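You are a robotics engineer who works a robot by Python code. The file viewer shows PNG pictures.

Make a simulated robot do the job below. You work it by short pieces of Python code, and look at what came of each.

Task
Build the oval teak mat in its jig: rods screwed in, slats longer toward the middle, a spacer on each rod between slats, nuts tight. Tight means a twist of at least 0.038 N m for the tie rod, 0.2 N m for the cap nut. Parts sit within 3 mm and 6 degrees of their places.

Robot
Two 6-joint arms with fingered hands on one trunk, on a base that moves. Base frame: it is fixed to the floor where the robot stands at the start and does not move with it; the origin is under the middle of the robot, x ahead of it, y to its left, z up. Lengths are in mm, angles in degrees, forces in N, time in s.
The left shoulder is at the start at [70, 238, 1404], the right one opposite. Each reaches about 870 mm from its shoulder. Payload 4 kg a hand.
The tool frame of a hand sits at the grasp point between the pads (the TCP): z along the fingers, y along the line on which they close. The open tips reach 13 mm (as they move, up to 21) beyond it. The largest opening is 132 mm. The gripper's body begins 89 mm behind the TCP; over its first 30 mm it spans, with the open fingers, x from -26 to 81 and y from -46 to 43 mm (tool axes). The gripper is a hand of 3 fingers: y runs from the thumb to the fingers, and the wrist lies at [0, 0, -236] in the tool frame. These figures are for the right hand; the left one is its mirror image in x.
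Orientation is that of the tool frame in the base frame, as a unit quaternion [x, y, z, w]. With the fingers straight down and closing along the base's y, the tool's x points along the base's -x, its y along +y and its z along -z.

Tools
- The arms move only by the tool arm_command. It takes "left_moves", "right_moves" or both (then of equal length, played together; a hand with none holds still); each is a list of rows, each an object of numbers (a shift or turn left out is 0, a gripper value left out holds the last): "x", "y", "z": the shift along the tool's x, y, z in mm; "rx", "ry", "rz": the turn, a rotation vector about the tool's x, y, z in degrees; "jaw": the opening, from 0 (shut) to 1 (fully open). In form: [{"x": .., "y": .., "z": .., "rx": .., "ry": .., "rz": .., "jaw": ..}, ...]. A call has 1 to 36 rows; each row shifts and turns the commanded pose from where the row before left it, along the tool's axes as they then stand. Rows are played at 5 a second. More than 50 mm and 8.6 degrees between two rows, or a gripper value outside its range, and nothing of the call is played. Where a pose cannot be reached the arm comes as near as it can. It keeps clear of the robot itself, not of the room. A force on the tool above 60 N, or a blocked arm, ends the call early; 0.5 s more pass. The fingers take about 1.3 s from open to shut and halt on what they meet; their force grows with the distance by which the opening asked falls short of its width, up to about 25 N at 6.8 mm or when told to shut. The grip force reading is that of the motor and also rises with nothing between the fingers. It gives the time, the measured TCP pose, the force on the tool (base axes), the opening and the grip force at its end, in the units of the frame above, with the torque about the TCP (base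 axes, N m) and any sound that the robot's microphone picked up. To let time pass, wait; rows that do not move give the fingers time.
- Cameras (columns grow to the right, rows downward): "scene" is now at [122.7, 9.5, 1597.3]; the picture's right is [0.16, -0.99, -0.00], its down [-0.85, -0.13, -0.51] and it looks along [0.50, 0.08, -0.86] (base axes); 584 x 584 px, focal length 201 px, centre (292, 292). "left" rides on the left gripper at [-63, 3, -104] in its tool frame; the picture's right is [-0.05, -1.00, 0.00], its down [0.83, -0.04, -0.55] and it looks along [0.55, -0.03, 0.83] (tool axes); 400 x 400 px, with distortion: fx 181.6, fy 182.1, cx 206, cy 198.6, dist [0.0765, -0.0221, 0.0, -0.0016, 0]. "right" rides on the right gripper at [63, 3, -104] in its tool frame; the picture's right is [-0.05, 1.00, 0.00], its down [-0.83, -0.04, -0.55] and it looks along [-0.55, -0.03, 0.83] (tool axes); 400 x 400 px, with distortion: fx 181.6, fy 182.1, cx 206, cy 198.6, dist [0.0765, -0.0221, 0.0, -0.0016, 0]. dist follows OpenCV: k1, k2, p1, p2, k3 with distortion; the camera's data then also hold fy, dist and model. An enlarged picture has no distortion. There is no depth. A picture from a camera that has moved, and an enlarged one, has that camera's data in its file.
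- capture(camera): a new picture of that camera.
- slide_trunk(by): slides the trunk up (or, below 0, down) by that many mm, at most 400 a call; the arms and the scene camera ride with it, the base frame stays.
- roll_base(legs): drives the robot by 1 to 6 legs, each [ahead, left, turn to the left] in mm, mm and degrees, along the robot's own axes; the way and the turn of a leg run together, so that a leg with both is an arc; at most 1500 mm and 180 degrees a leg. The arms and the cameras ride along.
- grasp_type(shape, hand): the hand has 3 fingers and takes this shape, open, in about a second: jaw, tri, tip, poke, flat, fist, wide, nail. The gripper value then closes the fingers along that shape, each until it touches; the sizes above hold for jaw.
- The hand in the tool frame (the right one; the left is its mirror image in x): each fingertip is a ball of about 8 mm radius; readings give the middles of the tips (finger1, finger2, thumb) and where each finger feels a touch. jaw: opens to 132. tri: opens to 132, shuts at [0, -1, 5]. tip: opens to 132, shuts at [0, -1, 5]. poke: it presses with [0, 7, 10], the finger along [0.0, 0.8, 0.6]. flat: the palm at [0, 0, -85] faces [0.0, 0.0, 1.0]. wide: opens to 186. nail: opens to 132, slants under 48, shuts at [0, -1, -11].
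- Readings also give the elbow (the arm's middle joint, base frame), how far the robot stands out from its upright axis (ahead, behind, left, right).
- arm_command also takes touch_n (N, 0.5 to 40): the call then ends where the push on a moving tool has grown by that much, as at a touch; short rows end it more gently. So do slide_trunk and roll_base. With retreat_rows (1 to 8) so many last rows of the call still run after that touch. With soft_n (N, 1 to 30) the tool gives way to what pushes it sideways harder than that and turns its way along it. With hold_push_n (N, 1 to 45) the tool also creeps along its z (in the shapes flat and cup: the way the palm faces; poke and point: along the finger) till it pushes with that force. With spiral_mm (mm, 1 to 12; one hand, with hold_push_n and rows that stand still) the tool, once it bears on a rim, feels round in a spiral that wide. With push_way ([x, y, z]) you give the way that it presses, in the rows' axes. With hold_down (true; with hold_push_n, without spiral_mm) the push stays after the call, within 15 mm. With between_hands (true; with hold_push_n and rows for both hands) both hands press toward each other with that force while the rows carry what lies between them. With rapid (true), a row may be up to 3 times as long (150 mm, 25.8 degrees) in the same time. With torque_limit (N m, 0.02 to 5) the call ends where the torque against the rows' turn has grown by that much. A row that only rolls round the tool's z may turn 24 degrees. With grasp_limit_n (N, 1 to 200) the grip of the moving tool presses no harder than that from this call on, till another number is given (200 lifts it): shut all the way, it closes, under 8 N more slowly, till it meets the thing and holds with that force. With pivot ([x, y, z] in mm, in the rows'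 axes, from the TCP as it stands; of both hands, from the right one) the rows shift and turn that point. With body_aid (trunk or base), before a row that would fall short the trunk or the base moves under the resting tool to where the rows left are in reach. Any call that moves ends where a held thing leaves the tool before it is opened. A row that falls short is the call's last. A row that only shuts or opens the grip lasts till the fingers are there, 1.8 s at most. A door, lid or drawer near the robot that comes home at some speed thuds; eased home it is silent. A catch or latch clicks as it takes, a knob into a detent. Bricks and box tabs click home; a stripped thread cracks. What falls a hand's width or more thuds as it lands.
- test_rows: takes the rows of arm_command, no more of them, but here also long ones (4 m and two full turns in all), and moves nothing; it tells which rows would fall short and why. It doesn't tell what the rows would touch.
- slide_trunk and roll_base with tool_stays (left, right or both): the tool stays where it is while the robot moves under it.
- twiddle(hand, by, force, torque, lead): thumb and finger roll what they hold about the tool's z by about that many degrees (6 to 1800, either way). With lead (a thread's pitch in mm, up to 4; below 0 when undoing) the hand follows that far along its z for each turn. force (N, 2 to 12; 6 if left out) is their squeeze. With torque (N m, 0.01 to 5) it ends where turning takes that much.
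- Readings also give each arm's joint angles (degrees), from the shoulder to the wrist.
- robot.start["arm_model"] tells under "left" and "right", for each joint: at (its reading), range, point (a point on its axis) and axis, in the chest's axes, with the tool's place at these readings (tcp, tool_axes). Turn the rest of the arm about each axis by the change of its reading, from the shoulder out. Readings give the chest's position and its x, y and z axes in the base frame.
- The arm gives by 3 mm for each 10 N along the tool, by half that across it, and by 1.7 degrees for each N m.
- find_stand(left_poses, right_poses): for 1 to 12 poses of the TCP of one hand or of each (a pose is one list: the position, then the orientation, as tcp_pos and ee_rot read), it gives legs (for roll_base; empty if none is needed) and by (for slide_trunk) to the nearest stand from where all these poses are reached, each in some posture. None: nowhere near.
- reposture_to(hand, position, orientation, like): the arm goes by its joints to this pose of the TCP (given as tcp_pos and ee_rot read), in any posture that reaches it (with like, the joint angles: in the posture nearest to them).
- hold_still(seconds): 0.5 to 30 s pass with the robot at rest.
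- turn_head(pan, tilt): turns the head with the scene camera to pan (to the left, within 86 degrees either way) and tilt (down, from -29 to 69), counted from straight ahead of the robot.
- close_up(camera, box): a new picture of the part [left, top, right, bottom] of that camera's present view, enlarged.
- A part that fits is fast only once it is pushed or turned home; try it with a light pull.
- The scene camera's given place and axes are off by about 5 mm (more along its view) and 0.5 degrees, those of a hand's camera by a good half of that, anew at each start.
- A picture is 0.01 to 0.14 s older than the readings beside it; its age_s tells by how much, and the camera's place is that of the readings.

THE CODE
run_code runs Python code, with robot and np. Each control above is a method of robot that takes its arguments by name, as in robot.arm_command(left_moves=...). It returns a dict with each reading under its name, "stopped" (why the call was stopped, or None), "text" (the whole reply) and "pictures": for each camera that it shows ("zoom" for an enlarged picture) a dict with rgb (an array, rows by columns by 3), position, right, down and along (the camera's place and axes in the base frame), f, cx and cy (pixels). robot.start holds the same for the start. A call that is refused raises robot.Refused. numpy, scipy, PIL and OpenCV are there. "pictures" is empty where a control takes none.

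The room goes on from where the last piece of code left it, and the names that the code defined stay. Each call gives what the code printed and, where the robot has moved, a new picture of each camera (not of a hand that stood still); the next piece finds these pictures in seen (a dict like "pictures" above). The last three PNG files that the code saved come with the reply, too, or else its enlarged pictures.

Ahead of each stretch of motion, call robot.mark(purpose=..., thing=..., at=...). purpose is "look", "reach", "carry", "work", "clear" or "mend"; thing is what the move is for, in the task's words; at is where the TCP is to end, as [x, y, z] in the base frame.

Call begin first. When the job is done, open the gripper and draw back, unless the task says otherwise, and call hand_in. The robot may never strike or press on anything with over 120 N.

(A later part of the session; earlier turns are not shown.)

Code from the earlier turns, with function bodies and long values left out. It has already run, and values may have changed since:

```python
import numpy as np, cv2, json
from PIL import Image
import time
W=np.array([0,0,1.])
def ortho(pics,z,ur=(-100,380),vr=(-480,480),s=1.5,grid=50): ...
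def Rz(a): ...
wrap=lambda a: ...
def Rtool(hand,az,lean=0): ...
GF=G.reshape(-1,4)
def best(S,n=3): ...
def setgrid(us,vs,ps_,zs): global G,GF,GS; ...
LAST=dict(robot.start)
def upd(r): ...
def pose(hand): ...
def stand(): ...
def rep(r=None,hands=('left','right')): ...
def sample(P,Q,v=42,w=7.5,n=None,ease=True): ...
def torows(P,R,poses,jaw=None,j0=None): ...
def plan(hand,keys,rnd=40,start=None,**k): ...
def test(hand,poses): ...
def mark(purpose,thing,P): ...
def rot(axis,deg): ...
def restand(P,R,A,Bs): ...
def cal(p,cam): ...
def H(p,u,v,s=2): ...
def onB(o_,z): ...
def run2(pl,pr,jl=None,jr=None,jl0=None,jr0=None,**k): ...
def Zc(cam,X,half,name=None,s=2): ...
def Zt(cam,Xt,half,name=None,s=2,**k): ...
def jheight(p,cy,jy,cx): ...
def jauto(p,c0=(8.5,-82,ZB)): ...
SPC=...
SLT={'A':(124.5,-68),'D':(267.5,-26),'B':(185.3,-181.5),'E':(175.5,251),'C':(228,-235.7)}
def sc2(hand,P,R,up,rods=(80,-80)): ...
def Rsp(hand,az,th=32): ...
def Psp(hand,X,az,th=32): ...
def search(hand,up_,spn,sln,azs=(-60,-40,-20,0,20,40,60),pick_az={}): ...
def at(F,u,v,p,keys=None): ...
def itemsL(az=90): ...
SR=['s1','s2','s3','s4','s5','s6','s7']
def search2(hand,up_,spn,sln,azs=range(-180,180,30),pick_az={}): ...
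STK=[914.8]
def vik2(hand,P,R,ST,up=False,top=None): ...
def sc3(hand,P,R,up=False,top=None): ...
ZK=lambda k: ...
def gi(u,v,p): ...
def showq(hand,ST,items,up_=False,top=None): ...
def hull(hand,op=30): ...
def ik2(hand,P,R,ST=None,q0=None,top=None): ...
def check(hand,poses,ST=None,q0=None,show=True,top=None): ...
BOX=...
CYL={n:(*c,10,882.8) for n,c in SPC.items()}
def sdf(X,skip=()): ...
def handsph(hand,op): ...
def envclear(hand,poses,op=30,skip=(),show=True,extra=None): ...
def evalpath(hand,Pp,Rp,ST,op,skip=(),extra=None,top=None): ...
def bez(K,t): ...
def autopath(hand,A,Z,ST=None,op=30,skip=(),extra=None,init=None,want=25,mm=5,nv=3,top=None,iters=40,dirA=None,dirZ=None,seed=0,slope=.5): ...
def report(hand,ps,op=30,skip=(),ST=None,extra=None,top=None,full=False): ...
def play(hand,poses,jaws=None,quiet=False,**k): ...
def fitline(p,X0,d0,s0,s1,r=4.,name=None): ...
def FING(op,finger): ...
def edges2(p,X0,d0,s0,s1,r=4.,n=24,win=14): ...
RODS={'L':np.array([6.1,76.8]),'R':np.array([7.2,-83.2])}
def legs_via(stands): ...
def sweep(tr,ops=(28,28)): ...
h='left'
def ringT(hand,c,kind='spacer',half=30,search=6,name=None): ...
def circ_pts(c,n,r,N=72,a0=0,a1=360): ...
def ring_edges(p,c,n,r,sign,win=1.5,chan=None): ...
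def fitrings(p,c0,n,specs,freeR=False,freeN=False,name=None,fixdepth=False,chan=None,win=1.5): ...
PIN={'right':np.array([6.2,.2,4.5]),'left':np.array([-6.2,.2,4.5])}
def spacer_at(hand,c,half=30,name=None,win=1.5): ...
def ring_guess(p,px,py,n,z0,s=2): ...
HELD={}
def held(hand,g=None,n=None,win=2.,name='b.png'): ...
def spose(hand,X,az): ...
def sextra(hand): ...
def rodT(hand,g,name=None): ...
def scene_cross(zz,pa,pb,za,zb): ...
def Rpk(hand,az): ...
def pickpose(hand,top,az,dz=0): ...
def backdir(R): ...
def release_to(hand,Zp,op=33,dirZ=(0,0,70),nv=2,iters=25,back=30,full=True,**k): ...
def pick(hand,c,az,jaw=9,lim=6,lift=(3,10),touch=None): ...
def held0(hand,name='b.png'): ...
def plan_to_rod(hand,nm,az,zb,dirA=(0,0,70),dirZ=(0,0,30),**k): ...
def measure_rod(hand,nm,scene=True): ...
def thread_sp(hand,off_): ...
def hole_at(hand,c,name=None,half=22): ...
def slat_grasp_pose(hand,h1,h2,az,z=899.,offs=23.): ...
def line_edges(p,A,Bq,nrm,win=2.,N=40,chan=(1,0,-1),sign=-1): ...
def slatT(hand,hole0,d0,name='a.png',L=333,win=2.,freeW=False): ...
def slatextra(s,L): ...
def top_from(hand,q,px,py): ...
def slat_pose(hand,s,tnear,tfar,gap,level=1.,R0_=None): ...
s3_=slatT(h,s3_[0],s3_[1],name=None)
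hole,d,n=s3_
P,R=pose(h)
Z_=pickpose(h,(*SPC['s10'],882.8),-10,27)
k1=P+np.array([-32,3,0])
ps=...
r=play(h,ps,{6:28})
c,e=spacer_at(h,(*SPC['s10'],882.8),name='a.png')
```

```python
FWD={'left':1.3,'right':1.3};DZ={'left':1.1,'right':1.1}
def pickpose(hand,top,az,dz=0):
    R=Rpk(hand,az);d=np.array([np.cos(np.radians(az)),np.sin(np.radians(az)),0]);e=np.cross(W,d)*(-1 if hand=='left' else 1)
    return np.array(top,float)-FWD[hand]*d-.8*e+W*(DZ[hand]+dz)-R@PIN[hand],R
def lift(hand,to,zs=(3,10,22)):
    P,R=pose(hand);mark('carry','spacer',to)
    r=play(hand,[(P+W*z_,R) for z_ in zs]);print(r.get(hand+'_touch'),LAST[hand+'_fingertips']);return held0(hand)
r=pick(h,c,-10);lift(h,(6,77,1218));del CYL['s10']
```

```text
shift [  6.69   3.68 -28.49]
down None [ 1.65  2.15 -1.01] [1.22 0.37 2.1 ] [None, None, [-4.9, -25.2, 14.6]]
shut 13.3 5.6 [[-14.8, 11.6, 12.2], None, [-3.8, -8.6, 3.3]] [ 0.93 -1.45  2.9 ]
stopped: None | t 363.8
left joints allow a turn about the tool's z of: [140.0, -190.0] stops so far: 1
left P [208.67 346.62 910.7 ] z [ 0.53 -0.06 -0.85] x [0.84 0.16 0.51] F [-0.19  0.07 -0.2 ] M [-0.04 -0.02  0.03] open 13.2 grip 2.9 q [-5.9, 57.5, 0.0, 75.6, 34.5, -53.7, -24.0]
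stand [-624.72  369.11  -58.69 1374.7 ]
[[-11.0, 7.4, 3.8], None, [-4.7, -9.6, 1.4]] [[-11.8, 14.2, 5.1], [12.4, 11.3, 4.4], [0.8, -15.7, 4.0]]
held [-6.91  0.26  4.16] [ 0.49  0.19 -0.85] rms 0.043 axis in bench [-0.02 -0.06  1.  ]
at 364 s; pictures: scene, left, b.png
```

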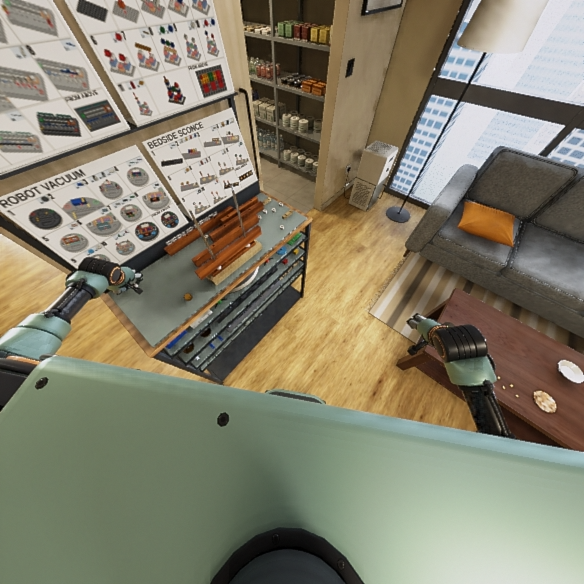

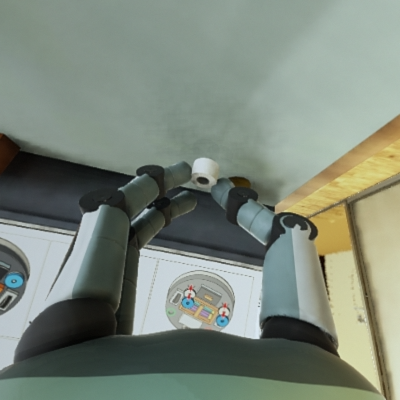

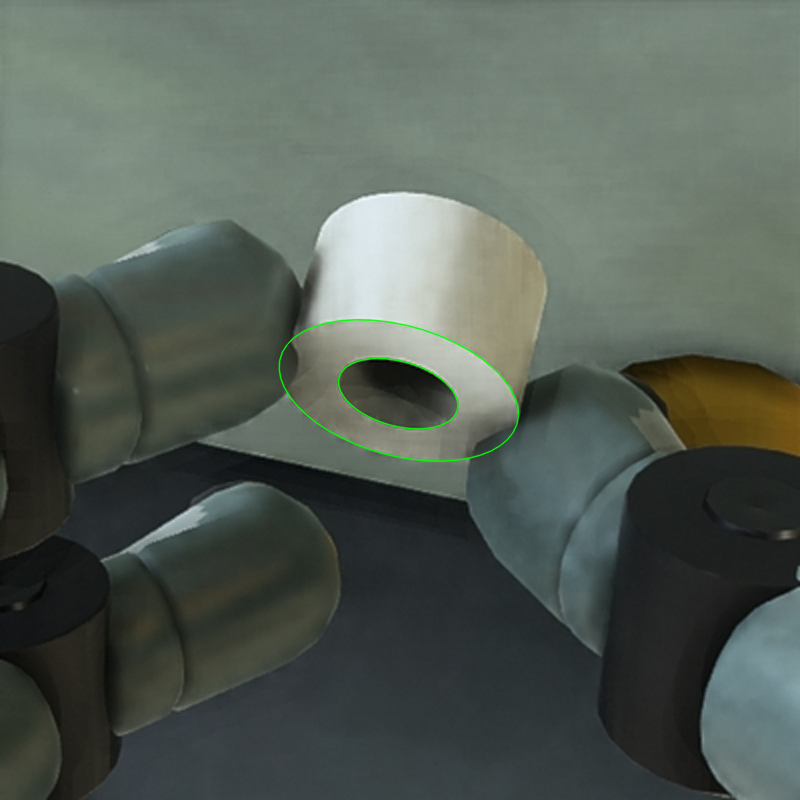

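```python
def plan_to_rod(hand,nm,az,zb,dirA=(0,0,70),dirZ=(0,0,30),full=True,**k):
    P,R=pose(hand);Z_=spose(hand,(*RODS[nm],1218),az)
    dn=[spose(hand,(*RODS[nm],z_),az) for z_ in np.linspace(1190,zb,6)];report(hand,dn,17,skip=('rod'+nm,'spL','spR','base'))
    k={**dict(want=40,slope=.35,mm=5,nv=2,iters=25),**k}
    ps=sample(*autopath(hand,(P,R),Z_,op=17,extra=sextra(hand),dirA=dirA,dirZ=dirZ,**k))
    report(hand,ps,17,extra=sextra(hand),full=full);t_=robot.test_rows(**{hand+'_moves':torows(P,R,ps)})['text'].split('\n')[0];print(t_[:300]);return ps,t_.startswith('every')
ps,ok=plan_to_rod(h,'L',-70,981.5,dirZ=(0,20,25))
```

```text
6 rows; margin 13.3 (row 0), arm 109, hand 7 (row 5), jump 6 end q [ 11.  35.   0.  96.  41. -75. -78.]
[[ 207  342  931   -5   60   77   38  -56  -28   10  189   36]
 [ 198  320  965   -4   63   81   43  -61  -31    9  224   70]
 [ 186  294  995   -2   65   85   46  -65  -34    8  231  100]
 [ 173  268 1026    1   66   89   49  -69  -37    7  219  124]
 [ 159  244 1057    4   67   92   52  -73  -40    7  212  147]
 [ 144  221 1088    8   67   95   54  -77  -44    6  210  134]
 [ 127  199 1119   12   66   98   56  -81  -47    7  212  108]
 [ 108  177 1150   18   64  100   57  -86  -51    8  216   82]
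 [  87  156 1179   23   61  102   58  -91  -55    9  221   63]
 [  63  133 1204   29   57  104   57  -97  -59   12  226   44]
 [  37  108 1224   34   51  105   56 -103  -62   12  226   29]
 [  16   86 1230   37   45  106   53 -106  -65    9  219   19]
 [  10   75 1225   37   43  105   52 -106  -68    9  209   12]]
13 rows; margin 6.4 (row 5), arm 189, hand 12 (row 12), jump 6 end q [  37.   43.    0.  105.   52. -106.  -68.]
every row is in reach
at 364 s; pictures: scene
```

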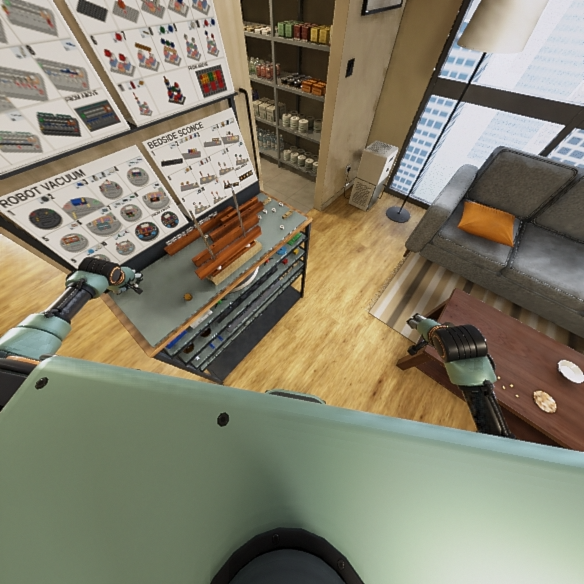

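```python
mark('carry','spacer',ps[-1][0]);r=play(h,ps);print(r.get('left_touch'))
off_=measure_rod(h,'L');print(off_)
```

```text
stopped: None | t 366.8
left joints allow a turn about the tool's z of: [100.0, -230.0] stops so far: 1
left P [   8.75   73.68 1225.3 ] z [ 0.16 -0.5  -0.85] x [ 0.59 -0.65  0.48] F [-0.8  -0.65 -0.6 ] M [-0.02  0.03  0.  ] open 13.0 grip 2.9 q [37.2, 42.9, 0.0, 106.1, 52.5, -106.5, -66.4]
stand [-624.72  369.11  -58.69 1374.8 ]
[[-10.9, 8.0, 3.2], None, [-4.9, -9.5, 1.3]]
held [-7.02  0.68  4.22] [ 0.48  0.2  -0.85] rms 0.032 axis in bench [-0.01 -0.    1.  ]
 rod [   5.9    74.94 1187.41] offset [  1.06  -0.83 -19.02]
 rod [   5.43   75.68 1188.2 ] offset [  0.59  -0.09 -18.24]
 rod [   6.02   74.75 1187.21] offset [  1.18  -1.02 -19.22]
 by height [   5.46   75.7  1188.2 ] [  0.62  -0.08 -18.24]
[  0.98  -0.69 -18.88]
at 367 s; pictures: scene, left, a.png, c.png
```

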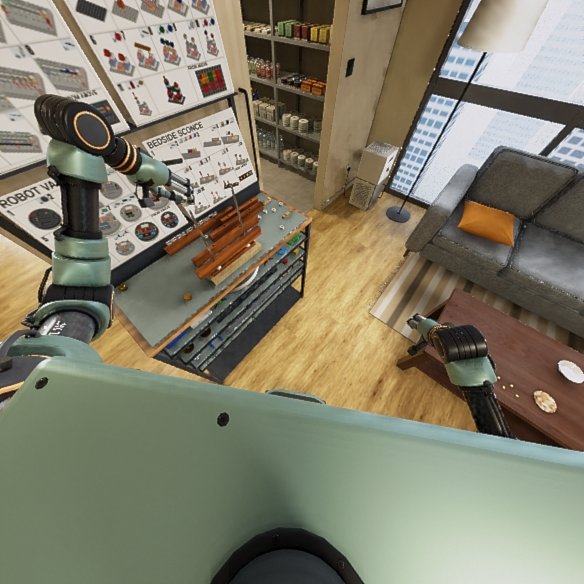

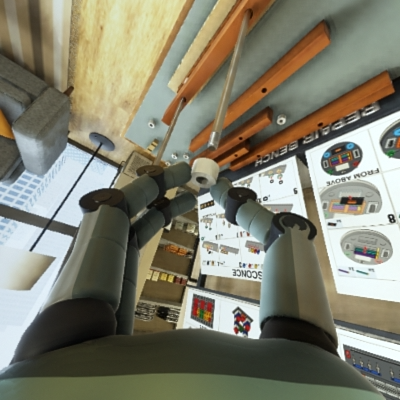

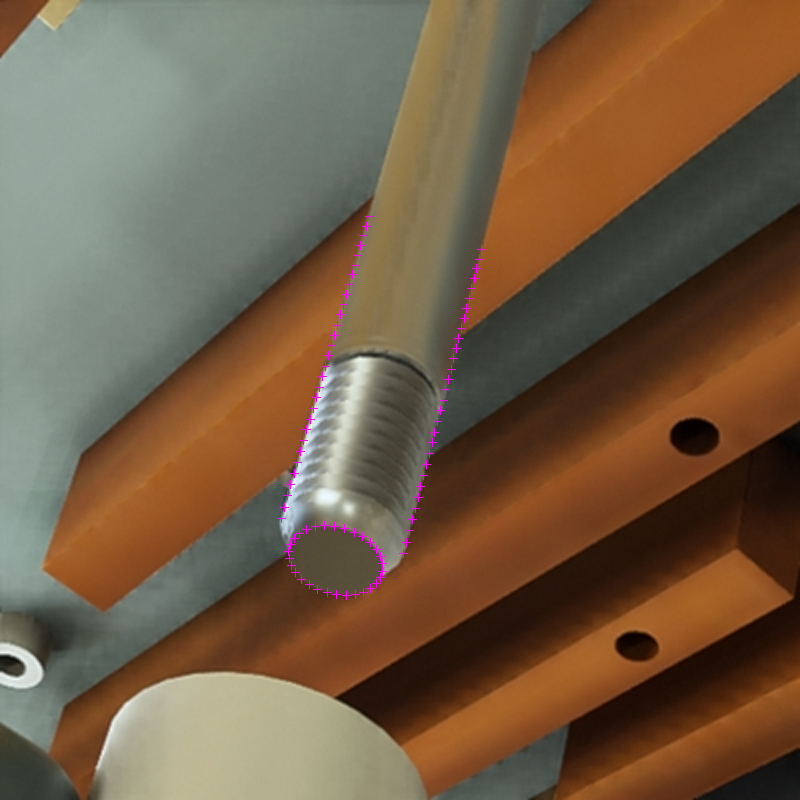

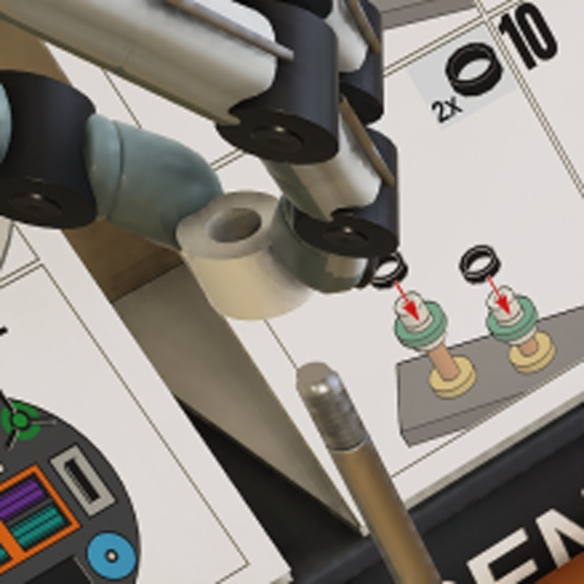

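```python
def guide_down(hand,ztop):
    P,R=pose(hand);X=P+R@HELD[hand][0];Pe=P+np.array([0,0,ztop-X[2]]);mark('carry','spacer',Pe)
    r=play(hand,plan(hand,[(Pe,R)],v=26));print(r.get(hand+'_touch'));return r
r=thread_sp(h,off_)
if r['stopped'] is None:
    r=guide_down(h,966.8+14.3);zz=Zc('scene',(*RODS['L'],985),18,'c.png',1);q=Zt(h,PIN[h],45,'a.png')
```

```text
stopped: None | t 368.9
left joints allow a turn about the tool's z of: [100.0, -240.0] stops so far: 1
left P [  11.24   72.91 1193.3 ] z [ 0.16 -0.5  -0.85] x [ 0.59 -0.65  0.48] F [-0.24 -0.33  0.5 ] M [-0.02 -0.    0.01] open 13.0 grip 3.9 q [32.2, 43.1, 0.0, 106.3, 51.6, -101.7, -67.1]
stand [-624.72  369.11  -58.69 1374.7 ]
[[-11.1, 7.9, 4.1], None, [-5.1, -9.4, 1.6]]
held [-7.05  0.67  4.2 ] [ 0.48  0.2  -0.85] rms 0.035 axis in bench [-0.01 -0.    1.  ]
stopped: None | t 371.5
left joints allow a turn about the tool's z of: [90.0, -250.0] stops so far: 1
left P [ 10.43  71.94 987.9 ] z [ 0.16 -0.5  -0.85] x [ 0.59 -0.65  0.48] F [-1.6   0.31 -0.5 ] M [-0.01  0.    0.  ] open 12.9 grip 3.1 q [11.5, 34.7, 0.0, 96.5, 40.8, -75.7, -77.9]
stand [-624.72  369.11  -58.69 1374.7 ]
[[-11.6, 7.4, 3.4], None, [-4.3, -8.6, 2.3]]
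at 372 s; pictures: scene, left, b.png, c.png, a.png
```

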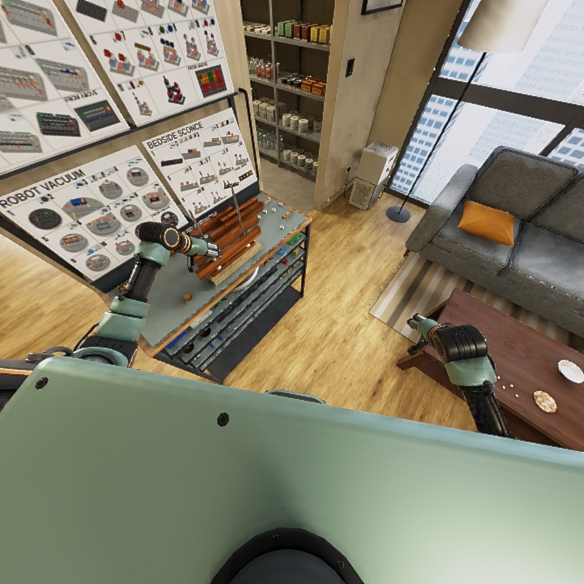

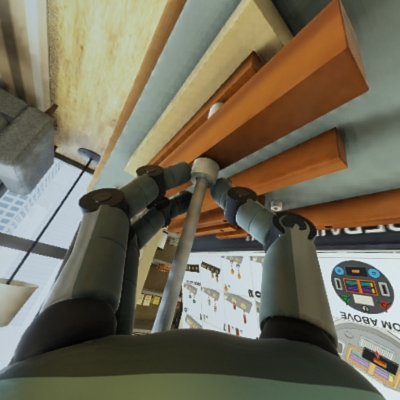

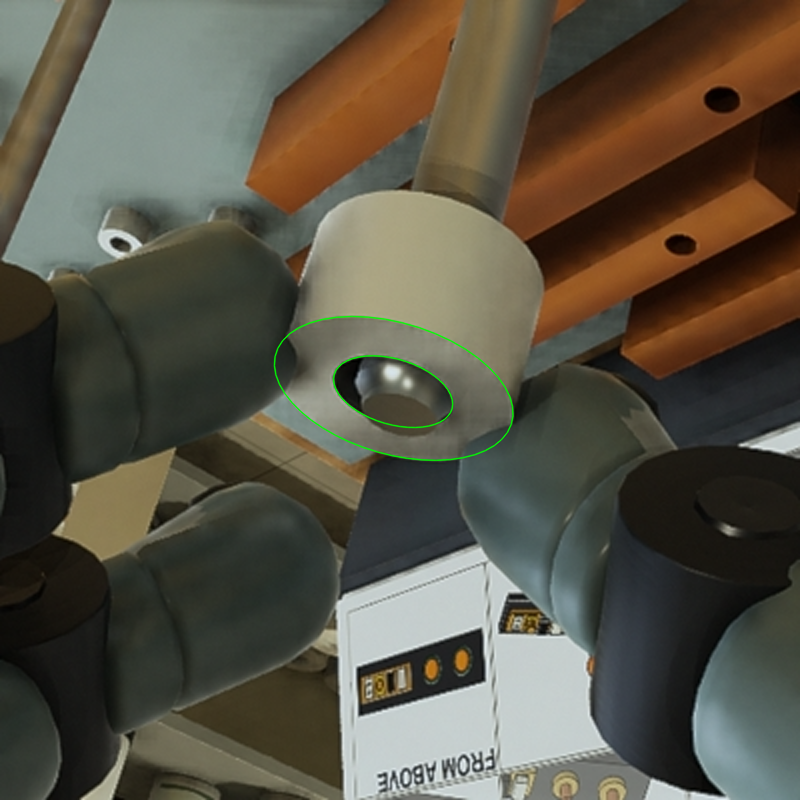

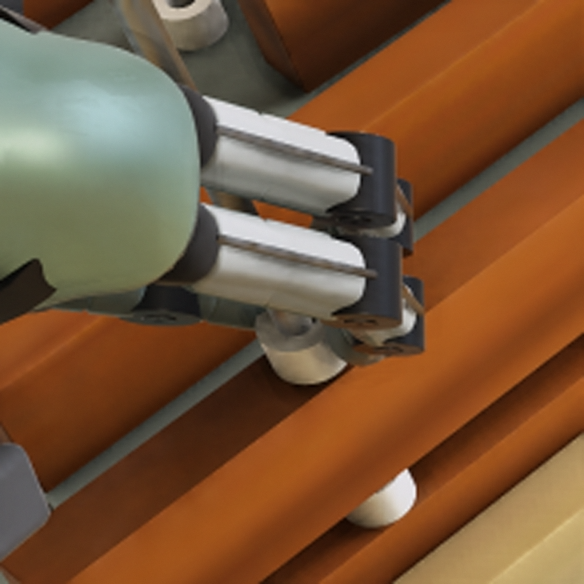

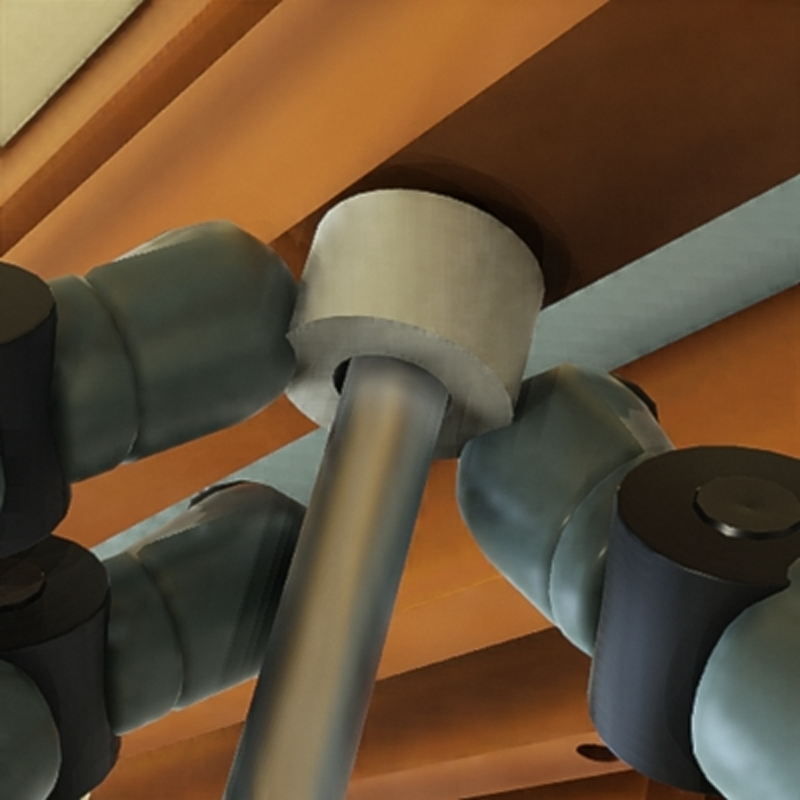

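```python
h='right'
for n in ('s1','s2','s3','s4','s5','s6','s7'):
    for nm,sk in (('now',()),('noA',('A',)),('late',('A','B','D','s2','s3','s4','s5','s6','s1'))):
        print(n,nm,[(a,int(envclear(h,[pickpose(h,(*SPC[n],882.8),a)],28,skip=(n,)+sk,show=False)[0][1][0])) for a in range(-45,136,15)])
```

```text
s1 now [(-45, 43), (-30, 45), (-15, 38), (0, 33), (15, 28), (30, 23), (45, 17), (60, 14), (75, 17), (90, 24), (105, 33), (120, 37), (135, 37)]
s1 noA [(-45, 43), (-30, 45), (-15, 38), (0, 33), (15, 28), (30, 23), (45, 17), (60, 14), (75, 17), (90, 24), (105, 33), (120, 37), (135, 37)]
s1 late [(-45, 43), (-30, 45), (-15, 38), (0, 33), (15, 28), (30, 23), (45, 17), (60, 14), (75, 17), (90, 24), (105, 33), (120, 37), (135, 37)]
s2 now [(-45, 19), (-30, 19), (-15, 14), (0, 12), (15, 15), (30, 21), (45, 22), (60, 22), (75, 20), (90, 15), (105, 11), (120, 9), (135, 9)]
s2 noA [(-45, 19), (-30, 19), (-15, 14), (0, 12), (15, 15), (30, 21), (45, 22), (60, 22), (75, 20), (90, 15), (105, 11), (120, 9), (135, 9)]
s2 late [(-45, 19), (-30, 20), (-15, 22), (0, 25), (15, 29), (30, 34), (45, 28), (60, 25), (75, 20), (90, 15), (105, 11), (120, 9), (135, 9)]
s3 now [(-45, 3), (-30, 3), (-15, 7), (0, 11), (15, 9), (30, 10), (45, 13), (60, 18), (75, 19), (90, 16), (105, 13), (120, 8), (135, 1)]
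s3 noA [(-45, 3), (-30, 3), (-15, 7), (0, 11), (15, 9), (30, 10), (45, 13), (60, 18), (75, 19), (90, 16), (105, 13), (120, 8), (135, 1)]
s3 late [(-45, 17), (-30, 19), (-15, 24), (0, 30), (15, 34), (30, 33), (45, 25), (60, 21), (75, 19), (90, 16), (105, 13), (120, 11), (135, 12)]
s4 now [(-45, -10), (-30, -9), (-15, -4), (0, 0), (15, 4), (30, 7), (45, 1), (60, -2), (75, -8), (90, -12), (105, -17), (120, -18), (135, -16)]
s4 noA [(-45, -10), (-30, -9), (-15, -4), (0, 0), (15, 4), (30, 7), (45, 1), (60, -2), (75, -8), (90, -12), (105, -17), (120, -18), (135, -16)]
s4 late [(-45, 12), (-30, 18), (-15, 24), (0, 23), (15, 16), (30, 10), (45, 5), (60, 1), (75, -2), (90, 1), (105, 7), (120, 8), (135, 7)]
s5 now [(-45, -1), (-30, -1), (-15, -11), (0, -16), (15, -17), (30, -11), (45, -13), (60, -17), (75, -14), (90, -10), (105, -12), (120, -12), (135, -12)]
s5 noA [(-45, -1), (-30, 2), (-15, 8), (0, 11), (15, 9), (30, 8), (45, 9), (60, 7), (75, -2), (90, -7), (105, -12), (120, -12), (135, -12)]
s5 late [(-45, 35), (-30, 18), (-15, 35), (0, 51), (15, 53), (30, 46), (45, 37), (60, 31), (75, 31), (90, 28), (105, 20), (120, 17), (135, 16)]
s6 now [(-45, -19), (-30, -18), (-15, -19), (0, -13), (15, -11), (30, -17), (45, -18), (60, -17), (75, -16), (90, -17), (105, -19), (120, -19), (135, -19)]
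s6 noA [(-45, -13), (-30, -10), (-15, -6), (0, -2), (15, 1), (30, 4), (45, 0), (60, -6), (75, -12), (90, -17), (105, -19), (120, -19), (135, -19)]
s6 late [(-45, 17), (-30, 17), (-15, 7), (0, -2), (15, 25), (30, 47), (45, 42), (60, 35), (75, 23), (90, 13), (105, 6), (120, 4), (135, 3)]
s7 now [(-45, -15), (-30, -12), (-15, -12), (0, -5), (15, 0), (30, 12), (45, 7), (60, 1), (75, -7), (90, -12), (105, -15), (120, -13), (135, -12)]
s7 noA [(-45, -15), (-30, -12), (-15, -12), (0, -5), (15, 0), (30, 12), (45, 7), (60, 1), (75, -7), (90, -12), (105, -15), (120, -13), (135, -12)]
s7 late [(-45, 26), (-30, 29), (-15, 35), (0, 39), (15, 41), (30, 36), (45, 35), (60, 32), (75, 19), (90, 8), (105, 1), (120, -3), (135, -10)]
at 372 s; pictures: none, as the robot has not moved
```

```python
setgrid(np.arange(-690,-330,15),np.arange(-450,-60,15),np.arange(35,96,5),[1330,1410,1450,1490]);print(len(GF))
h='right';t0=time.time();F={};AZ={}
ALLOW={'s1':(-30,0,30,60,90,120),'s2':(-30,0,30,60,90),'s3':(0,30,60,90),'s4':(15,30),'s5':(-15,15,45,70),'s6':(25,35),'s7':(25,35,45)}
for nm,azl in (('L',(-60,-40,-20,0,20,40,55)),('R',(-30,-10,10,30,50,70,90,110))):
    c=RODS[nm];tp_=np.array([sc3(h,*Psp(h,(*c,1220),a)) for a in azl]);bt=np.array([sc3(h,*Psp(h,(*c,1030),a)) for a in azl])
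    F['rod',nm]=np.minimum(tp_,bt).max(0);AZ[nm]=(azl,np.minimum(tp_,bt))
for n,azl in ALLOW.items():
    S_=np.array([sc3(h,*pickpose(h,(*SPC[n],882.8),a),top=1019) for a in azl]);F[n]=S_.max(0);AZ[n]=(azl,S_)
Rm=Rtool(h,-90);F['jt']=np.minimum(sc3(h,(7,-26,1228),Rm),sc3(h,(50,-10,1228),Rm))
for k,n in zip((2,3,4,5),'ADBC'):
    c=SLT[n];F['jb',k]=sc3(h,(7,-26,ZK(k)+42),Rm)
    F[n]=sc3(h,(c[0],c[1]-23,902),Rm,top=ZK(k)) if n!='D' else np.minimum(sc3(h,(232,-50,902),Rz(12)@Rm,top=ZK(k)),sc3(h,(262,0,905),rot((0,-1,0),38)@Rm,top=ZK(k)))
FRd=F;print(time.time()-t0, (rot((0,-1,0),38)@Rm)[:,2])
rods_=np.minimum(F['rod','L'],F['rod','R'])
for n in ALLOW: print(n,best(np.minimum(rods_,F[n]),2),'| right rod only',best(np.minimum(F['rod','R'],F[n]),1))
for k,n in zip((2,3,4,5),'ADBC'):
    sl=np.min([F['jt'],F['jb',k],F[n]],0);fr=np.min([F['jt'].max(3),F['jb',k].max(3),F[n].max(3)],0)
    s2_=np.sort(np.array([F[s] for s in SR[:6]]),0)[-5]
    print(n,'fixed',best(sl,3),'\n   with spacers fixed',best(np.min([sl,rods_,s2_],0),3),'\n   trunk',best(np.minimum(fr,np.minimum(rods_,s2_).max(3)),3))
```

```text
32448
8.202676057815552 [ 0.62  0.   -0.79]
s1 [([-675, -255, 45, 1490], 21.7), ([-675, -285, 50, 1490], 21.7)] | right rod only [([-675, -450, 60, 1490], 24.7)]
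s2 [([-615, -345, 55, 1490], 20.4), ([-585, -405, 60, 1490], 20.3)] | right rod only [([-630, -420, 60, 1490], 22.2)]
s3 [([-660, -300, 50, 1490], 21.1), ([-645, -300, 50, 1490], 20.7)] | right rod only [([-645, -435, 60, 1490], 23.0)]
s4 [([-615, -345, 55, 1490], 20.4), ([-585, -405, 60, 1490], 20.3)] | right rod only [([-600, -405, 60, 1490], 21.7)]
s5 [([-615, -345, 55, 1490], 20.4), ([-585, -405, 60, 1490], 20.3)] | right rod only [([-600, -405, 60, 1490], 21.7)]
s6 [([-585, -390, 60, 1490], 20.2), ([-555, -435, 65, 1490], 20.2)] | right rod only [([-525, -450, 65, 1490], 21.1)]
s7 [([-450, -450, 70, 1450], 10.1), ([-435, -420, 70, 1490], 9.6)] | right rod only [([-420, -450, 70, 1450], 17.2)]
A fixed [([-540, -405, 85, 1490], 3.8), ([-525, -405, 85, 1490], 3.8), ([-495, -450, 90, 1490], 3.7)] 
   with spacers fixed [([-480, -405, 85, 1490], 1.7), ([-465, -390, 85, 1490], 1.4), ([-555, -405, 85, 1490], 1.1)] 
   trunk [([-630, -435, 85], 3.2), ([-690, -300, 75], 3.1), ([-585, -420, 85], 3.0)]
D fixed [([-420, -375, 85, 1490], 5.0), ([-405, -420, 90, 1490], 4.0), ([-420, -435, 90, 1490], 3.9)] 
   with spacers fixed [([-450, -375, 85, 1490], -2.4), ([-405, -435, 90, 1490], -2.9), ([-420, -450, 90, 1490], -3.0)] 
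   trunk [([-480, -405, 85], 1.7), ([-465, -390, 85], 1.4), ([-495, -420, 85], -0.1)]
B fixed [([-450, -390, 85, 1490], 6.2), ([-435, -330, 80, 1490], 5.7), ([-435, -435, 90, 1490], 5.7)] 
   with spacers fixed [([-480, -405, 85, 1490], 1.7), ([-465, -390, 85, 1490], 1.4), ([-555, -405, 85, 1490], 1.1)] 
   trunk [([-630, -435, 85], 3.2), ([-585, -420, 85], 3.0), ([-615, -435, 85], 2.7)]
C fixed [([-450, -390, 85, 1490], 6.2), ([-435, -330, 80, 1490], 5.7), ([-435, -435, 90, 1490], 5.7)] 
   with spacers fixed [([-480, -405, 85, 1490], 1.7), ([-465, -390, 85, 1490], 1.4), ([-540, -210, 65, 1490], -0.0)] 
   trunk [([-480, -405, 85], 1.7), ([-615, -375, 80], 1.4), ([-465, -390, 85], 1.4)]
at 372 s; pictures: none, as the robot has not moved
```

```python
p=cal(robot.capture(camera='scene')['pictures']['scene'],'scene')
for n,(x,y,z_) in dict(leg=(397,368,0),leg2=(420,352,0),rug1=(368,316,0),rug2=(403,258,0),top1=(457,290,420),top2=(420,340,420),benchleg=(303,297,0)).items(): print(n,onB(H(p,x,y,1),z_).round())
o_=ortho([p],0,ur=(-1400,200),vr=(-1500,300),s=.5,grid=200);Image.fromarray(o_).save('a.png')
K=[('rod','L'),('rod','R'),'s1','s2','s3','s4','s5','s6','s7','jt',('jb',2),('jb',5),'A','D','B','C']
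for s_ in [(-450,-390,85),(-480,-405,85),(-480,-405,75),(-450,-435,70)]:
    at(F,*s_,keys=K);i,j,k=gi(*s_)
    for nm in ('L','R'): print(nm,[(a,round(x)) for a,x in zip(AZ[nm][0],AZ[nm][1][:,i,j,k,3])])
```

```text
leg [-964. -455.    0.]
leg2 [-1047.  -680.     0.]
rug1 [-590. -687.    0.]
rug2 [ -540. -1486.    -0.]
top1 [-939. -989.  420.]
top2 [-886. -493.  420.]
benchleg [ -53. -472.    0.]
stand [-450. -390.   85.] z [1330. 1410. 1450. 1490.]
  ('rod', 'L') [-14   0   6   9]
  ('rod', 'R') [-43 -21 -15 -11]
  s1           [ 6 16 22 27]
  s2           [-99 -33  -5   6]
  s3           [-99 -99  -4   6]
  s4           [-99 -99  -5   6]
  s5           [-99   5  14  19]
  s6           [-99  -1  11  17]
  s7           [11 15 18 18]
  jt           [-28  -8   0   6]
  ('jb', 2)    [0 1 2 3]
  ('jb', 5)    [-12   5   7  10]
  A            [-99  10  14  16]
  D            [9 6 4 2]
  B            [-99 -99   3  10]
  C            [-99 -99   0   8]
L [(-60, -25), (-40, -21), (-20, -16), (0, -11), (20, -6), (40, 1), (55, 9)]
R [(-30, -36), (-10, -28), (10, -11), (30, -99), (50, -99), (70, -99), (90, -99), (110, -99)]
stand [-480. -405.   85.] z [1330. 1410. 1450. 1490.]
  ('rod', 'L') [-9  5  8 10]
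  ('rod', 'R') [-30  -4  -2   2]
  s1           [-99  18  22  27]
  s2           [-99 -33  -4   8]
  s3           [-99 -99  -3   8]
  s4           [-99 -99  -4   9]
  s5           [-99   3  12  17]
  s6           [-99  -1  11  16]
  s7           [12 15 18 16]
  jt           [-27 -10  -3   3]
  ('jb', 2)    [0 2 2 3]
  ('jb', 5)    [-13   2   7  10]
  A            [ 1 12 15 15]
  D            [  7   3 -99 -99]
  B            [-99 -99   6  11]
  C            [-99 -99   4  10]
L [(-60, -21), (-40, -17), (-20, -13), (0, -8), (20, -3), (40, 5), (55, 10)]
R [(-30, -31), (-10, -23), (10, 2), (30, -99), (50, -99), (70, -99), (90, -99), (110, -99)]
stand [-480. -405.   75.] z [1330. 1410. 1450. 1490.]
  ('rod', 'L') [-11  -1   4  10]
  ('rod', 'R') [ -3 -18 -11   3]
  s1           [ 6 20 27 30]
  s2           [-99 -99  11  17]
  s3           [-99   1  13  18]
  s4           [-99  -4  11  17]
  s5           [-3 16 18 20]
  s6           [-99  14  18  20]
  s7           [15 17 16  9]
  jt           [-38 -28 -23 -18]
  ('jb', 2)    [-10  -1   1   3]
  ('jb', 5)    [-30 -20 -14  -9]
  A            [16 15 14 14]
  D            [  2 -99 -99 -99]
  B            [ 1 11 15 18]
  C            [-99   8  12  15]
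L [(-60, -99), (-40, -9), (-20, -5), (0, 1), (20, 5), (40, 7), (55, 10)]
R [(-30, -23), (-10, -17), (10, -13), (30, -4), (50, 3), (70, -99), (90, -99), (110, -99)]
stand [-450. -435.   70.] z [1330. 1410. 1450. 1490.]
  ('rod', 'L') [-5  4  8 12]
  ('rod', 'R') [ 8 13 13 14]
  s1           [ 9 19 26 26]
  s2           [-99  13  19  23]
  s3           [-99  16  21  24]
  s4           [-99  13  19  22]
  s5           [13 20 23 26]
  s6           [17 21 23 23]
  s7           [12 17 15  3]
  jt           [-36 -28 -24 -19]
  ('jb', 2)    [-11  -1   1   3]
  ('jb', 5)    [-30 -21 -16 -10]
  A            [10 15 14 14]
  D            [  2 -99 -99 -99]
  B            [14 19 21 23]
  C            [ 8 15 17 20]
L [(-60, -99), (-40, -99), (-20, 1), (0, 5), (20, 4), (40, 6), (55, 12)]
R [(-30, -14), (-10, -5), (10, -1), (30, -1), (50, 1), (70, 11), (90, 14), (110, 12)]
at 372 s; pictures: a.png
```

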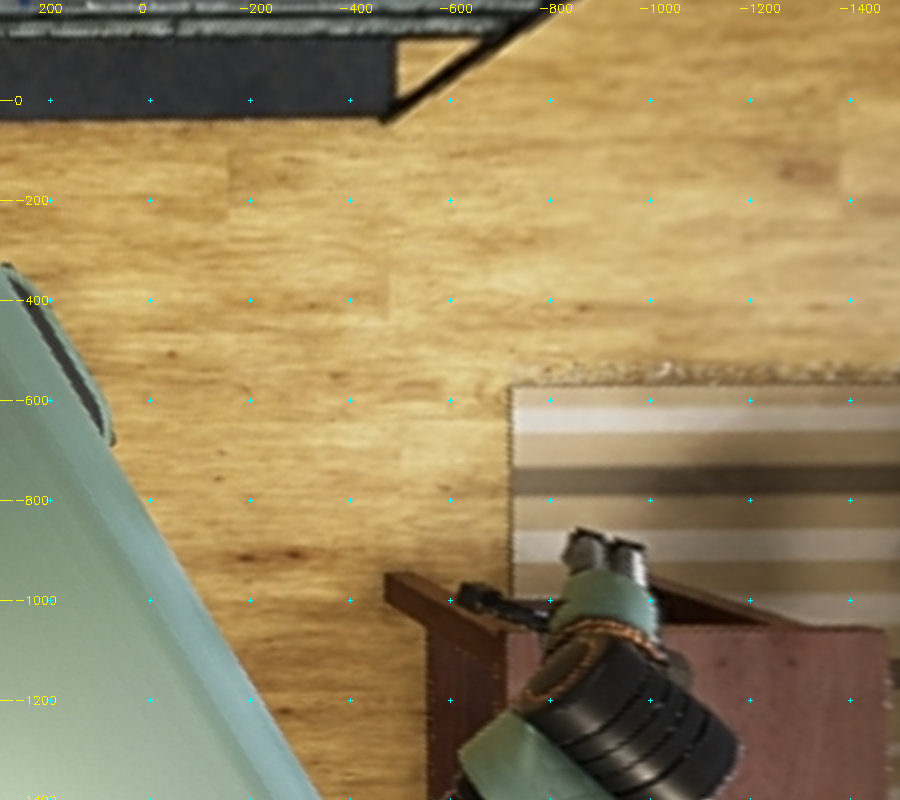

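```python
setgrid(np.arange(-560,-370,10),np.arange(-470,-250,10),np.arange(72.5,96,2.5),[1492]);print(len(GF))
t0=time.time();F={};AZ={}
for nm,bad in (('L',90),('R',-90)):
    azl=[a for a in range(-180,180,10) if abs(wrap(a-bad))>=30];c=RODS[nm]
    tp_=np.array([sc3(h,*Psp(h,(*c,1218),a)) for a in azl])
    for k in (3,4,5):
        S_=np.minimum(tp_,np.array([np.minimum(sc3(h,*Psp(h,(*c,ZK(k)+14),a),top=ZK(k)),sc3(h,*Psp(h,(*c,(ZK(k)+1200)/2),a),top=ZK(k))) for a in azl]));F['rod',nm,k]=S_.max(0);AZ[nm,k]=(azl,S_)
for n,azl in ALLOW.items():
    S_=np.array([sc3(h,*pickpose(h,(*SPC[n],882.8),a),top=1019) for a in azl]);F[n]=S_.max(0);AZ[n]=(azl,S_)
F['jt']=sc3(h,(7,-26,1226),Rm)
for k,n in zip((2,3,4,5),'ADBC'):
    c=SLT[n];F['jb',k]=sc3(h,(7,-26,ZK(k)+42),Rm)
    F[n]=sc3(h,(c[0],c[1]-23,902),Rm,top=ZK(k)) if n!='D' else np.minimum(sc3(h,(232,-50,902),Rz(12)@Rm,top=ZK(k)),sc3(h,(262,0,905),rot((0,-1,0),38)@Rm,top=ZK(k)))
print(time.time()-t0)
for k,n in zip((3,4,5),'DBC'):
    sl=np.min([F['jt'],F['jb',k],F[n]],0);rods_=np.minimum(F['rod','L',k],F['rod','R',k]);s2_=np.sort(np.array([F[s] for s in SR[:6]]),0)[-6]
    bb=best(np.min([sl,rods_,s2_],0),3);print(n,best(sl,2),bb)
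    i,j,kk=gi(*bb[0][0][:3])
    for nm in 'LR': print('  ',nm,[(a,round(x,1)) for a,x in zip(AZ[nm,k][0],AZ[nm,k][1][:,i,j,kk,0]) if x>0])
print('A',best(np.min([F['jt'],F['jb',2],F['A']],0),4))
showq(h,(-450,-390,85,1492),{'jt':((7,-26,1226),Rm),'jb2':((7,-26,1009),Rm),'jb3':((7,-26,1061),Rm),'A':((124.5,-91,902),Rm),'Dlean':((262,0,905),rot((0,-1,0),38)@Rm),'D':((232,-50,902),Rz(12)@Rm),'B':((185,-204,902),Rm)})
```

```text
4180
7.200049161911011
D [([-380, -350, 85, 1492], 6.5), ([-390, -330, 82, 1492], 6.4)] [([-390, -470, 95, 1492], 3.9), ([-400, -420, 90, 1492], 3.8), ([-380, -470, 95, 1492], 3.8)]
   L [(-180, np.float64(2.7)), (40, np.float64(0.4)), (50, np.float64(5.9)), (60, np.float64(6.2)), (140, np.float64(4.5)), (150, np.float64(8.1)), (160, np.float64(11.1)), (170, np.float64(11.0))]
   R [(-140, np.float64(3.9))]
B [([-530, -440, 87, 1492], 6.9), ([-510, -410, 85, 1492], 6.8)] [([-540, -450, 87, 1492], 4.2), ([-550, -420, 85, 1492], 4.1), ([-550, -370, 80, 1492], 4.0)]
   L [(0, np.float64(0.0)), (10, np.float64(2.6)), (20, np.float64(5.9)), (30, np.float64(10.1)), (40, np.float64(15.5)), (50, np.float64(15.0)), (60, np.float64(11.8)), (120, np.float64(8.7)), (130, np.float64(10.7)), (140, np.float64(12.8)), (150, np.float64(12.1)), (160, np.float64(2.3))]
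   R [(-170, np.float64(4.4)), (0, np.float64(3.5))]
C [([-510, -410, 85, 1492], 6.8), ([-500, -460, 90, 1492], 6.8)] [([-390, -470, 95, 1492], 3.9), ([-510, -360, 80, 1492], 3.9), ([-460, -370, 82, 1492], 3.9)]
   L [(-180, np.float64(2.7)), (40, np.float64(0.4)), (50, np.float64(5.9)), (60, np.float64(13.6)), (140, np.float64(4.5)), (150, np.float64(8.1)), (160, np.float64(11.1)), (170, np.float64(11.0))]
   R [(-140, np.float64(3.9))]
A [([-540, -460, 90, 1492], 4.2), ([-560, -410, 85, 1492], 4.2), ([-550, -440, 87, 1492], 4.1), ([-530, -460, 90, 1492], 4.1)]
jt         [   9   67  117   73 -108  111] m7 (other 7) c165
jb2        [ -3  39 100  39 -95  91] m20 (other 20) c12
jb3        [ -3  46 107  47 -99  97] m16 (other 16) c58
A          [ -8  45  73  48 -70  73] m18 (other 18) c64
Dlean      [ 20  30  40 -11 -53  82] m11 (other -5) c6
D          [ 28  41  23  41 -65  31] m1 (other 1) c75
B          [-30  60  73  70 -53  67] m10 (other 10) c165
at 372 s; pictures: none, as the robot has not moved
```

```python
S0=stand();P1=np.array([-425,-425,71,1492.])
showq('right',P1,{'s7 %d'%a:pickpose('right',(*SPC['s7'],882.8),a) for a in (25,35,45)})
showq('right',P1,{'R %d %d'%(a,z_):Psp('right',(*RODS['R'],z_),a) for a in (50,70,90,110) for z_ in (1220,981)})
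Prd,Rrd=restand(np.array([190,-190,1000.]),Rpk('right',50),P1,S0);print(Prd);print(ik2('right',Prd,Rrd))
Plp=np.r_[S0[:2]+Rz(S0[2])[:2,:2]@np.array([400,270.]),S0[3]-420];Rlp=Rpk('left',S0[2]+10);print(Plp,ik2('left',Plp,Rlp))
pl=release_to('left',(Plp,Rlp),dirZ=None,back=60,want=30,slope=.4,iters=15)
pr=plan('right',[(Prd,Rrd)],v=20);report('right',pr,28);run2(pl,pr,test=True)
```

```text
s7 25      [ 29  15  37 -13 -44 -23] m9 (other -3) c29
s7 35      [ 25  17  42  -4 -42 -37] m12 (other -12) c47
s7 45      [ 23  19  44   6 -39 -53] m13 (other -10) c66
R 50 1220  [   9    9  137   -2 -116  -51] m-1 (other -14) c93
R 50 981   [-12   4 110  -8 -68 -47] m21 (other -8) c66
R 70 1220  [   5   34  138   30 -104  -45] m6 (other 6) c93
R 70 981   [-14  15 110  11 -64 -65] m33 (other -5) c93
R 90 1220  [  1  56 134  54 -83 -53] m10 (other 10) c93
R 90 981   [-13  24 107  30 -62 -85] m28 (other 14) c93
R 110 1220 [  0  64 127  72 -73 -76] m8 (other 8) c93
R 110 981  [  -9   29  101   47  -64 -109] m26 (other 26) c93
[-836.63 -254.22  882.7 ]
(array([-26.2 ,  53.98,   0.  , 104.97,  24.5 , -49.26, -25.87]), np.float64(13.010755676281025), np.float64(264.1213302325025))
[-186.17  167.68  954.7 ] (array([-22.91,   1.73,   0.  , 134.05,  -6.04, -79.98, -61.34]), np.float64(9.95217728509212), np.float64(49.35690092667332))
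[[   1   85  991    9   37   99   42  -75  -76   22  121    7]
 [ -10   97  998    6   38  106   38  -77  -71   21  136   15]
 [ -44  110 1010    2   34  116   28  -84  -62   23  164   33]
 [ -83  116 1000   -2   28  121   21  -87  -59   23  185   57]
 [-118  127  985   -8   22  126   15  -87  -57   18  148   87]
 [-151  144  969  -14   15  130    7  -85  -57   14  106  120]
 [-175  160  959  -20    6  133   -2  -82  -60   11   68  142]
 [-186  168  955  -23    2  134   -6  -80  -61   10   49  153]]
8 rows; margin 10.0 (row 7), arm 49, hand 7 (row 0), jump 10 end q [-23.   2.   0. 134.  -6. -80. -61.]
10 rows; margin 13.0 (row 9), arm 171, hand 653 (row 0), jump 5 end q [-26.  54.   0. 105.  25. -49. -26.]
every row is in reach
left fingertips at the last pose, as now bent (base frame): [[207.0, 55.0, 945.0], [228.0, 56.0, 958.0], [222.0, 82.0, 948.0]]
right fingertips at the last pose, as now bent (base frame): [[-211.0, -550.0, 875.0], [-207.0, -571.0, 887.0], [-252.0, -572.0, 877.0]]
at 372 s; pictures: scene
```

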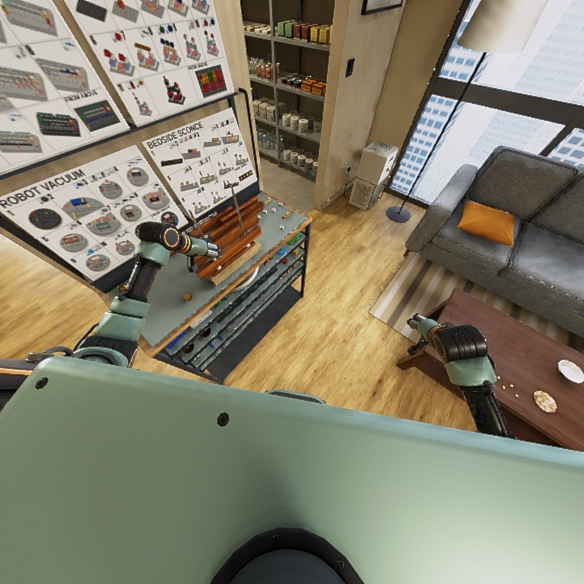

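```python
Plp=np.r_[S0[:2]+Rz(S0[2])[:2,:2]@np.array([365,335.]),S0[3]-440];Rlp=Rpk('left',S0[2]+15);print(Plp,ik2('left',Plp,Rlp))
pl=release_to('left',(Plp,Rlp),dirZ=None,back=60,want=30,slope=.4,iters=15)
rl=torows(*pose('left'),pl);rl[0]['jaw']=33/132;rr=torows(*pose('right'),pr);n_=max(len(rl),len(rr));rl+=[{}]*(n_-len(rl));rr+=[{}]*(n_-len(rr))
t_=robot.test_rows(left_moves=rl,right_moves=rr)['text'].split('\n')[0];print(t_)
if t_.startswith('every'):
    mark('clear','spacer',Plp);r=robot.arm_command(left_moves=rl,right_moves=rr);upd(r)
    mark('reach','spacer',(190,-190,1000));r=robot.slide_trunk(by=float(LAST['trunk travel left (down, up)'][1])-1);rep(r)
    CYL['spL']=(*RODS['L'],9.6,978.8)
    L_,tr=legs_via([(-535,-30,-12),tuple(P1[:3])]);print(L_);sweep(tr)
    zz=Zc('scene',(7,0,950),40,'c.png',1)
```

```text
[-148.82  231.36  934.7 ] (array([-32.59,  28.4 ,   0.  , 133.96,   3.9 , -71.98, -35.47]), np.float64(10.036790445679657), np.float64(139.18415991286622))
[[   1   85  991    9   37   99   42  -75  -76   22  121    7]
 [  -9   97  998    6   38  105   39  -77  -71   21  135   15]
 [ -36  116 1012    2   38  115   32  -82  -62   21  163   31]
 [ -66  133 1004   -4   36  121   28  -84  -55   22  193   44]
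 [ -90  154  987  -11   36  126   24  -82  -49   18  193   61]
 [-111  177  970  -18   35  129   19  -79  -44   15  178   87]
 [-130  201  952  -25   33  132   13  -76  -40   12  165  105]
 [-143  221  940  -30   30  133    7  -73  -37   11  150  107]
 [-149  231  935  -33   28  134    4  -72  -35   10  139  108]]
9 rows; margin 10.0 (row 8), arm 121, hand 7 (row 0), jump 10 end q [-33.  28.   0. 134.   4. -72. -35.]
every row is in reach
stopped: None | t 376.7
stops so far: 1
left P [-149.03  231.14 1048.8 ] z [ 0.41 -0.35 -0.84] x [ 0.79 -0.34  0.52] F [-0.28  0.11 -0.2 ] M [-0.01 -0.05  0.  ] open 32.1 grip 0.1 q [-33.1, 27.6, 0.0, 134.0, 3.1, -71.4, -35.5]
right P [-835.43 -254.57  999.9 ] z [ 0.07 -0.53 -0.85] x [ 0.16  0.84 -0.52] F [0.15 0.37 1.2 ] M [0.01 0.01 0.  ] open 27.9 grip 0.1 q [-25.6, 53.8, 0.0, 105.0, 24.7, -49.6, -26.4]
stand [-624.72  369.11  -58.69 1490.4 ]
[[312.6403190113687, -281.36758955274814, 46.68906502191158], [-107.96374560843869, -435.00789661877604, 83.0000000572958]]
left [[-140.0, 226.0], [-130.0, 222.0], [-119.0, 221.0], [-108.0, 221.0], [-255.0, 249.0], [-402.0, 223.0], [-530.0, 146.0], [-623.0, 29.0]]
  clear [('E1', (120.7, 11, 7)), ('rodL', (137.8, 15, 7)), ('spL', (158.7, 14, 7)), ('jig', (167.7, 20, 7))]
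right [[-714.0, -389.0], [-567.0, -496.0], [-402.0, -571.0], [-226.0, -611.0], [-70.0, -571.0], [62.0, -479.0], [152.0, -345.0], [190.0, -189.0]]
  clear [('B', (73.2, 29, 15)), ('C', (74.3, 29, 15)), ('A', (76.7, 11, 14)), ('D', (90.0, 29, 15))]
base u range -944.0 -158.0 min u beside -761.0
at 377 s; pictures: scene, right, left, c.png
```

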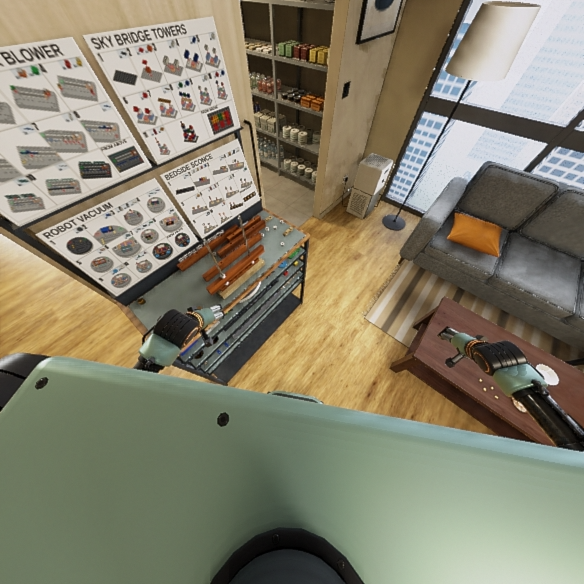

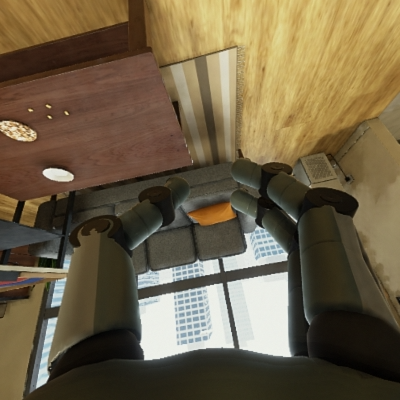

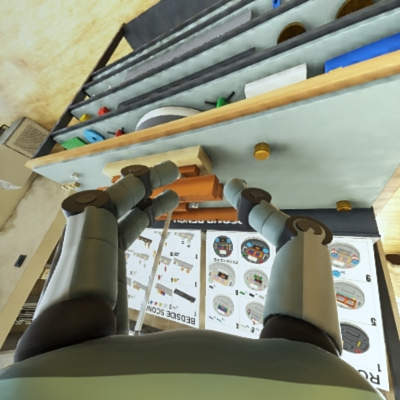

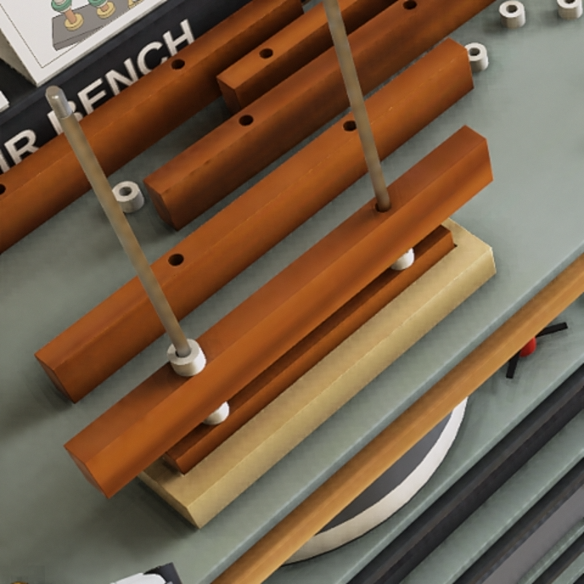

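```python
L_,tr=legs_via([(-510,-20,-16),tuple(P1[:3])]);sweep(tr)
r=robot.roll_base(legs=L_);rep(r)
```

```text
left [[-131.0, 218.0], [-111.0, 208.0], [-89.0, 203.0], [-67.0, 201.0], [-221.0, 244.0], [-379.0, 226.0], [-520.0, 151.0], [-623.0, 29.0]]
  clear [('E1', (91.1, 20, 7)), ('rodL', (96.5, 16, 7)), ('spL', (122.8, 21, 7)), ('jig', (146.1, 20, 7))]
right [[-716.0, -386.0], [-573.0, -494.0], [-414.0, -573.0], [-242.0, -621.0], [-79.0, -585.0], [60.0, -491.0], [154.0, -352.0], [190.0, -189.0]]
  clear [('B', (73.2, 29, 15)), ('C', (74.3, 29, 15)), ('A', (77.5, 11, 14)), ('D', (90.0, 29, 15))]
base u range -933.0 -158.0 min u beside -762.0
stopped: None | t 382.9
stops so far: 1 cut short: leg 2
left P [-627.99   20.22 1049.2 ] z [ 0.01  0.53 -0.84] x [-0.25  0.82  0.52] F [ 0.3  -1.41 -0.2 ] M [ 0.04 -0.03  0.  ] open 32.1 grip 0.0 q [-33.1, 27.6, 0.0, 134.1, 3.1, -71.5, -35.5]
right P [ 181.07 -198.47 1001.  ] z [ 0.37  0.39 -0.85] x [-0.75 -0.42 -0.51] F [-0.33 -0.3  -0.3 ] M [ 0.   -0.02 -0.02] open 27.9 grip 0.1 q [-25.8, 54.0, 0.0, 105.2, 24.8, -49.6, -26.2]
stand [-434.71 -427.08   70.71 1491.3 ]
at 383 s; pictures: scene, right, left
```

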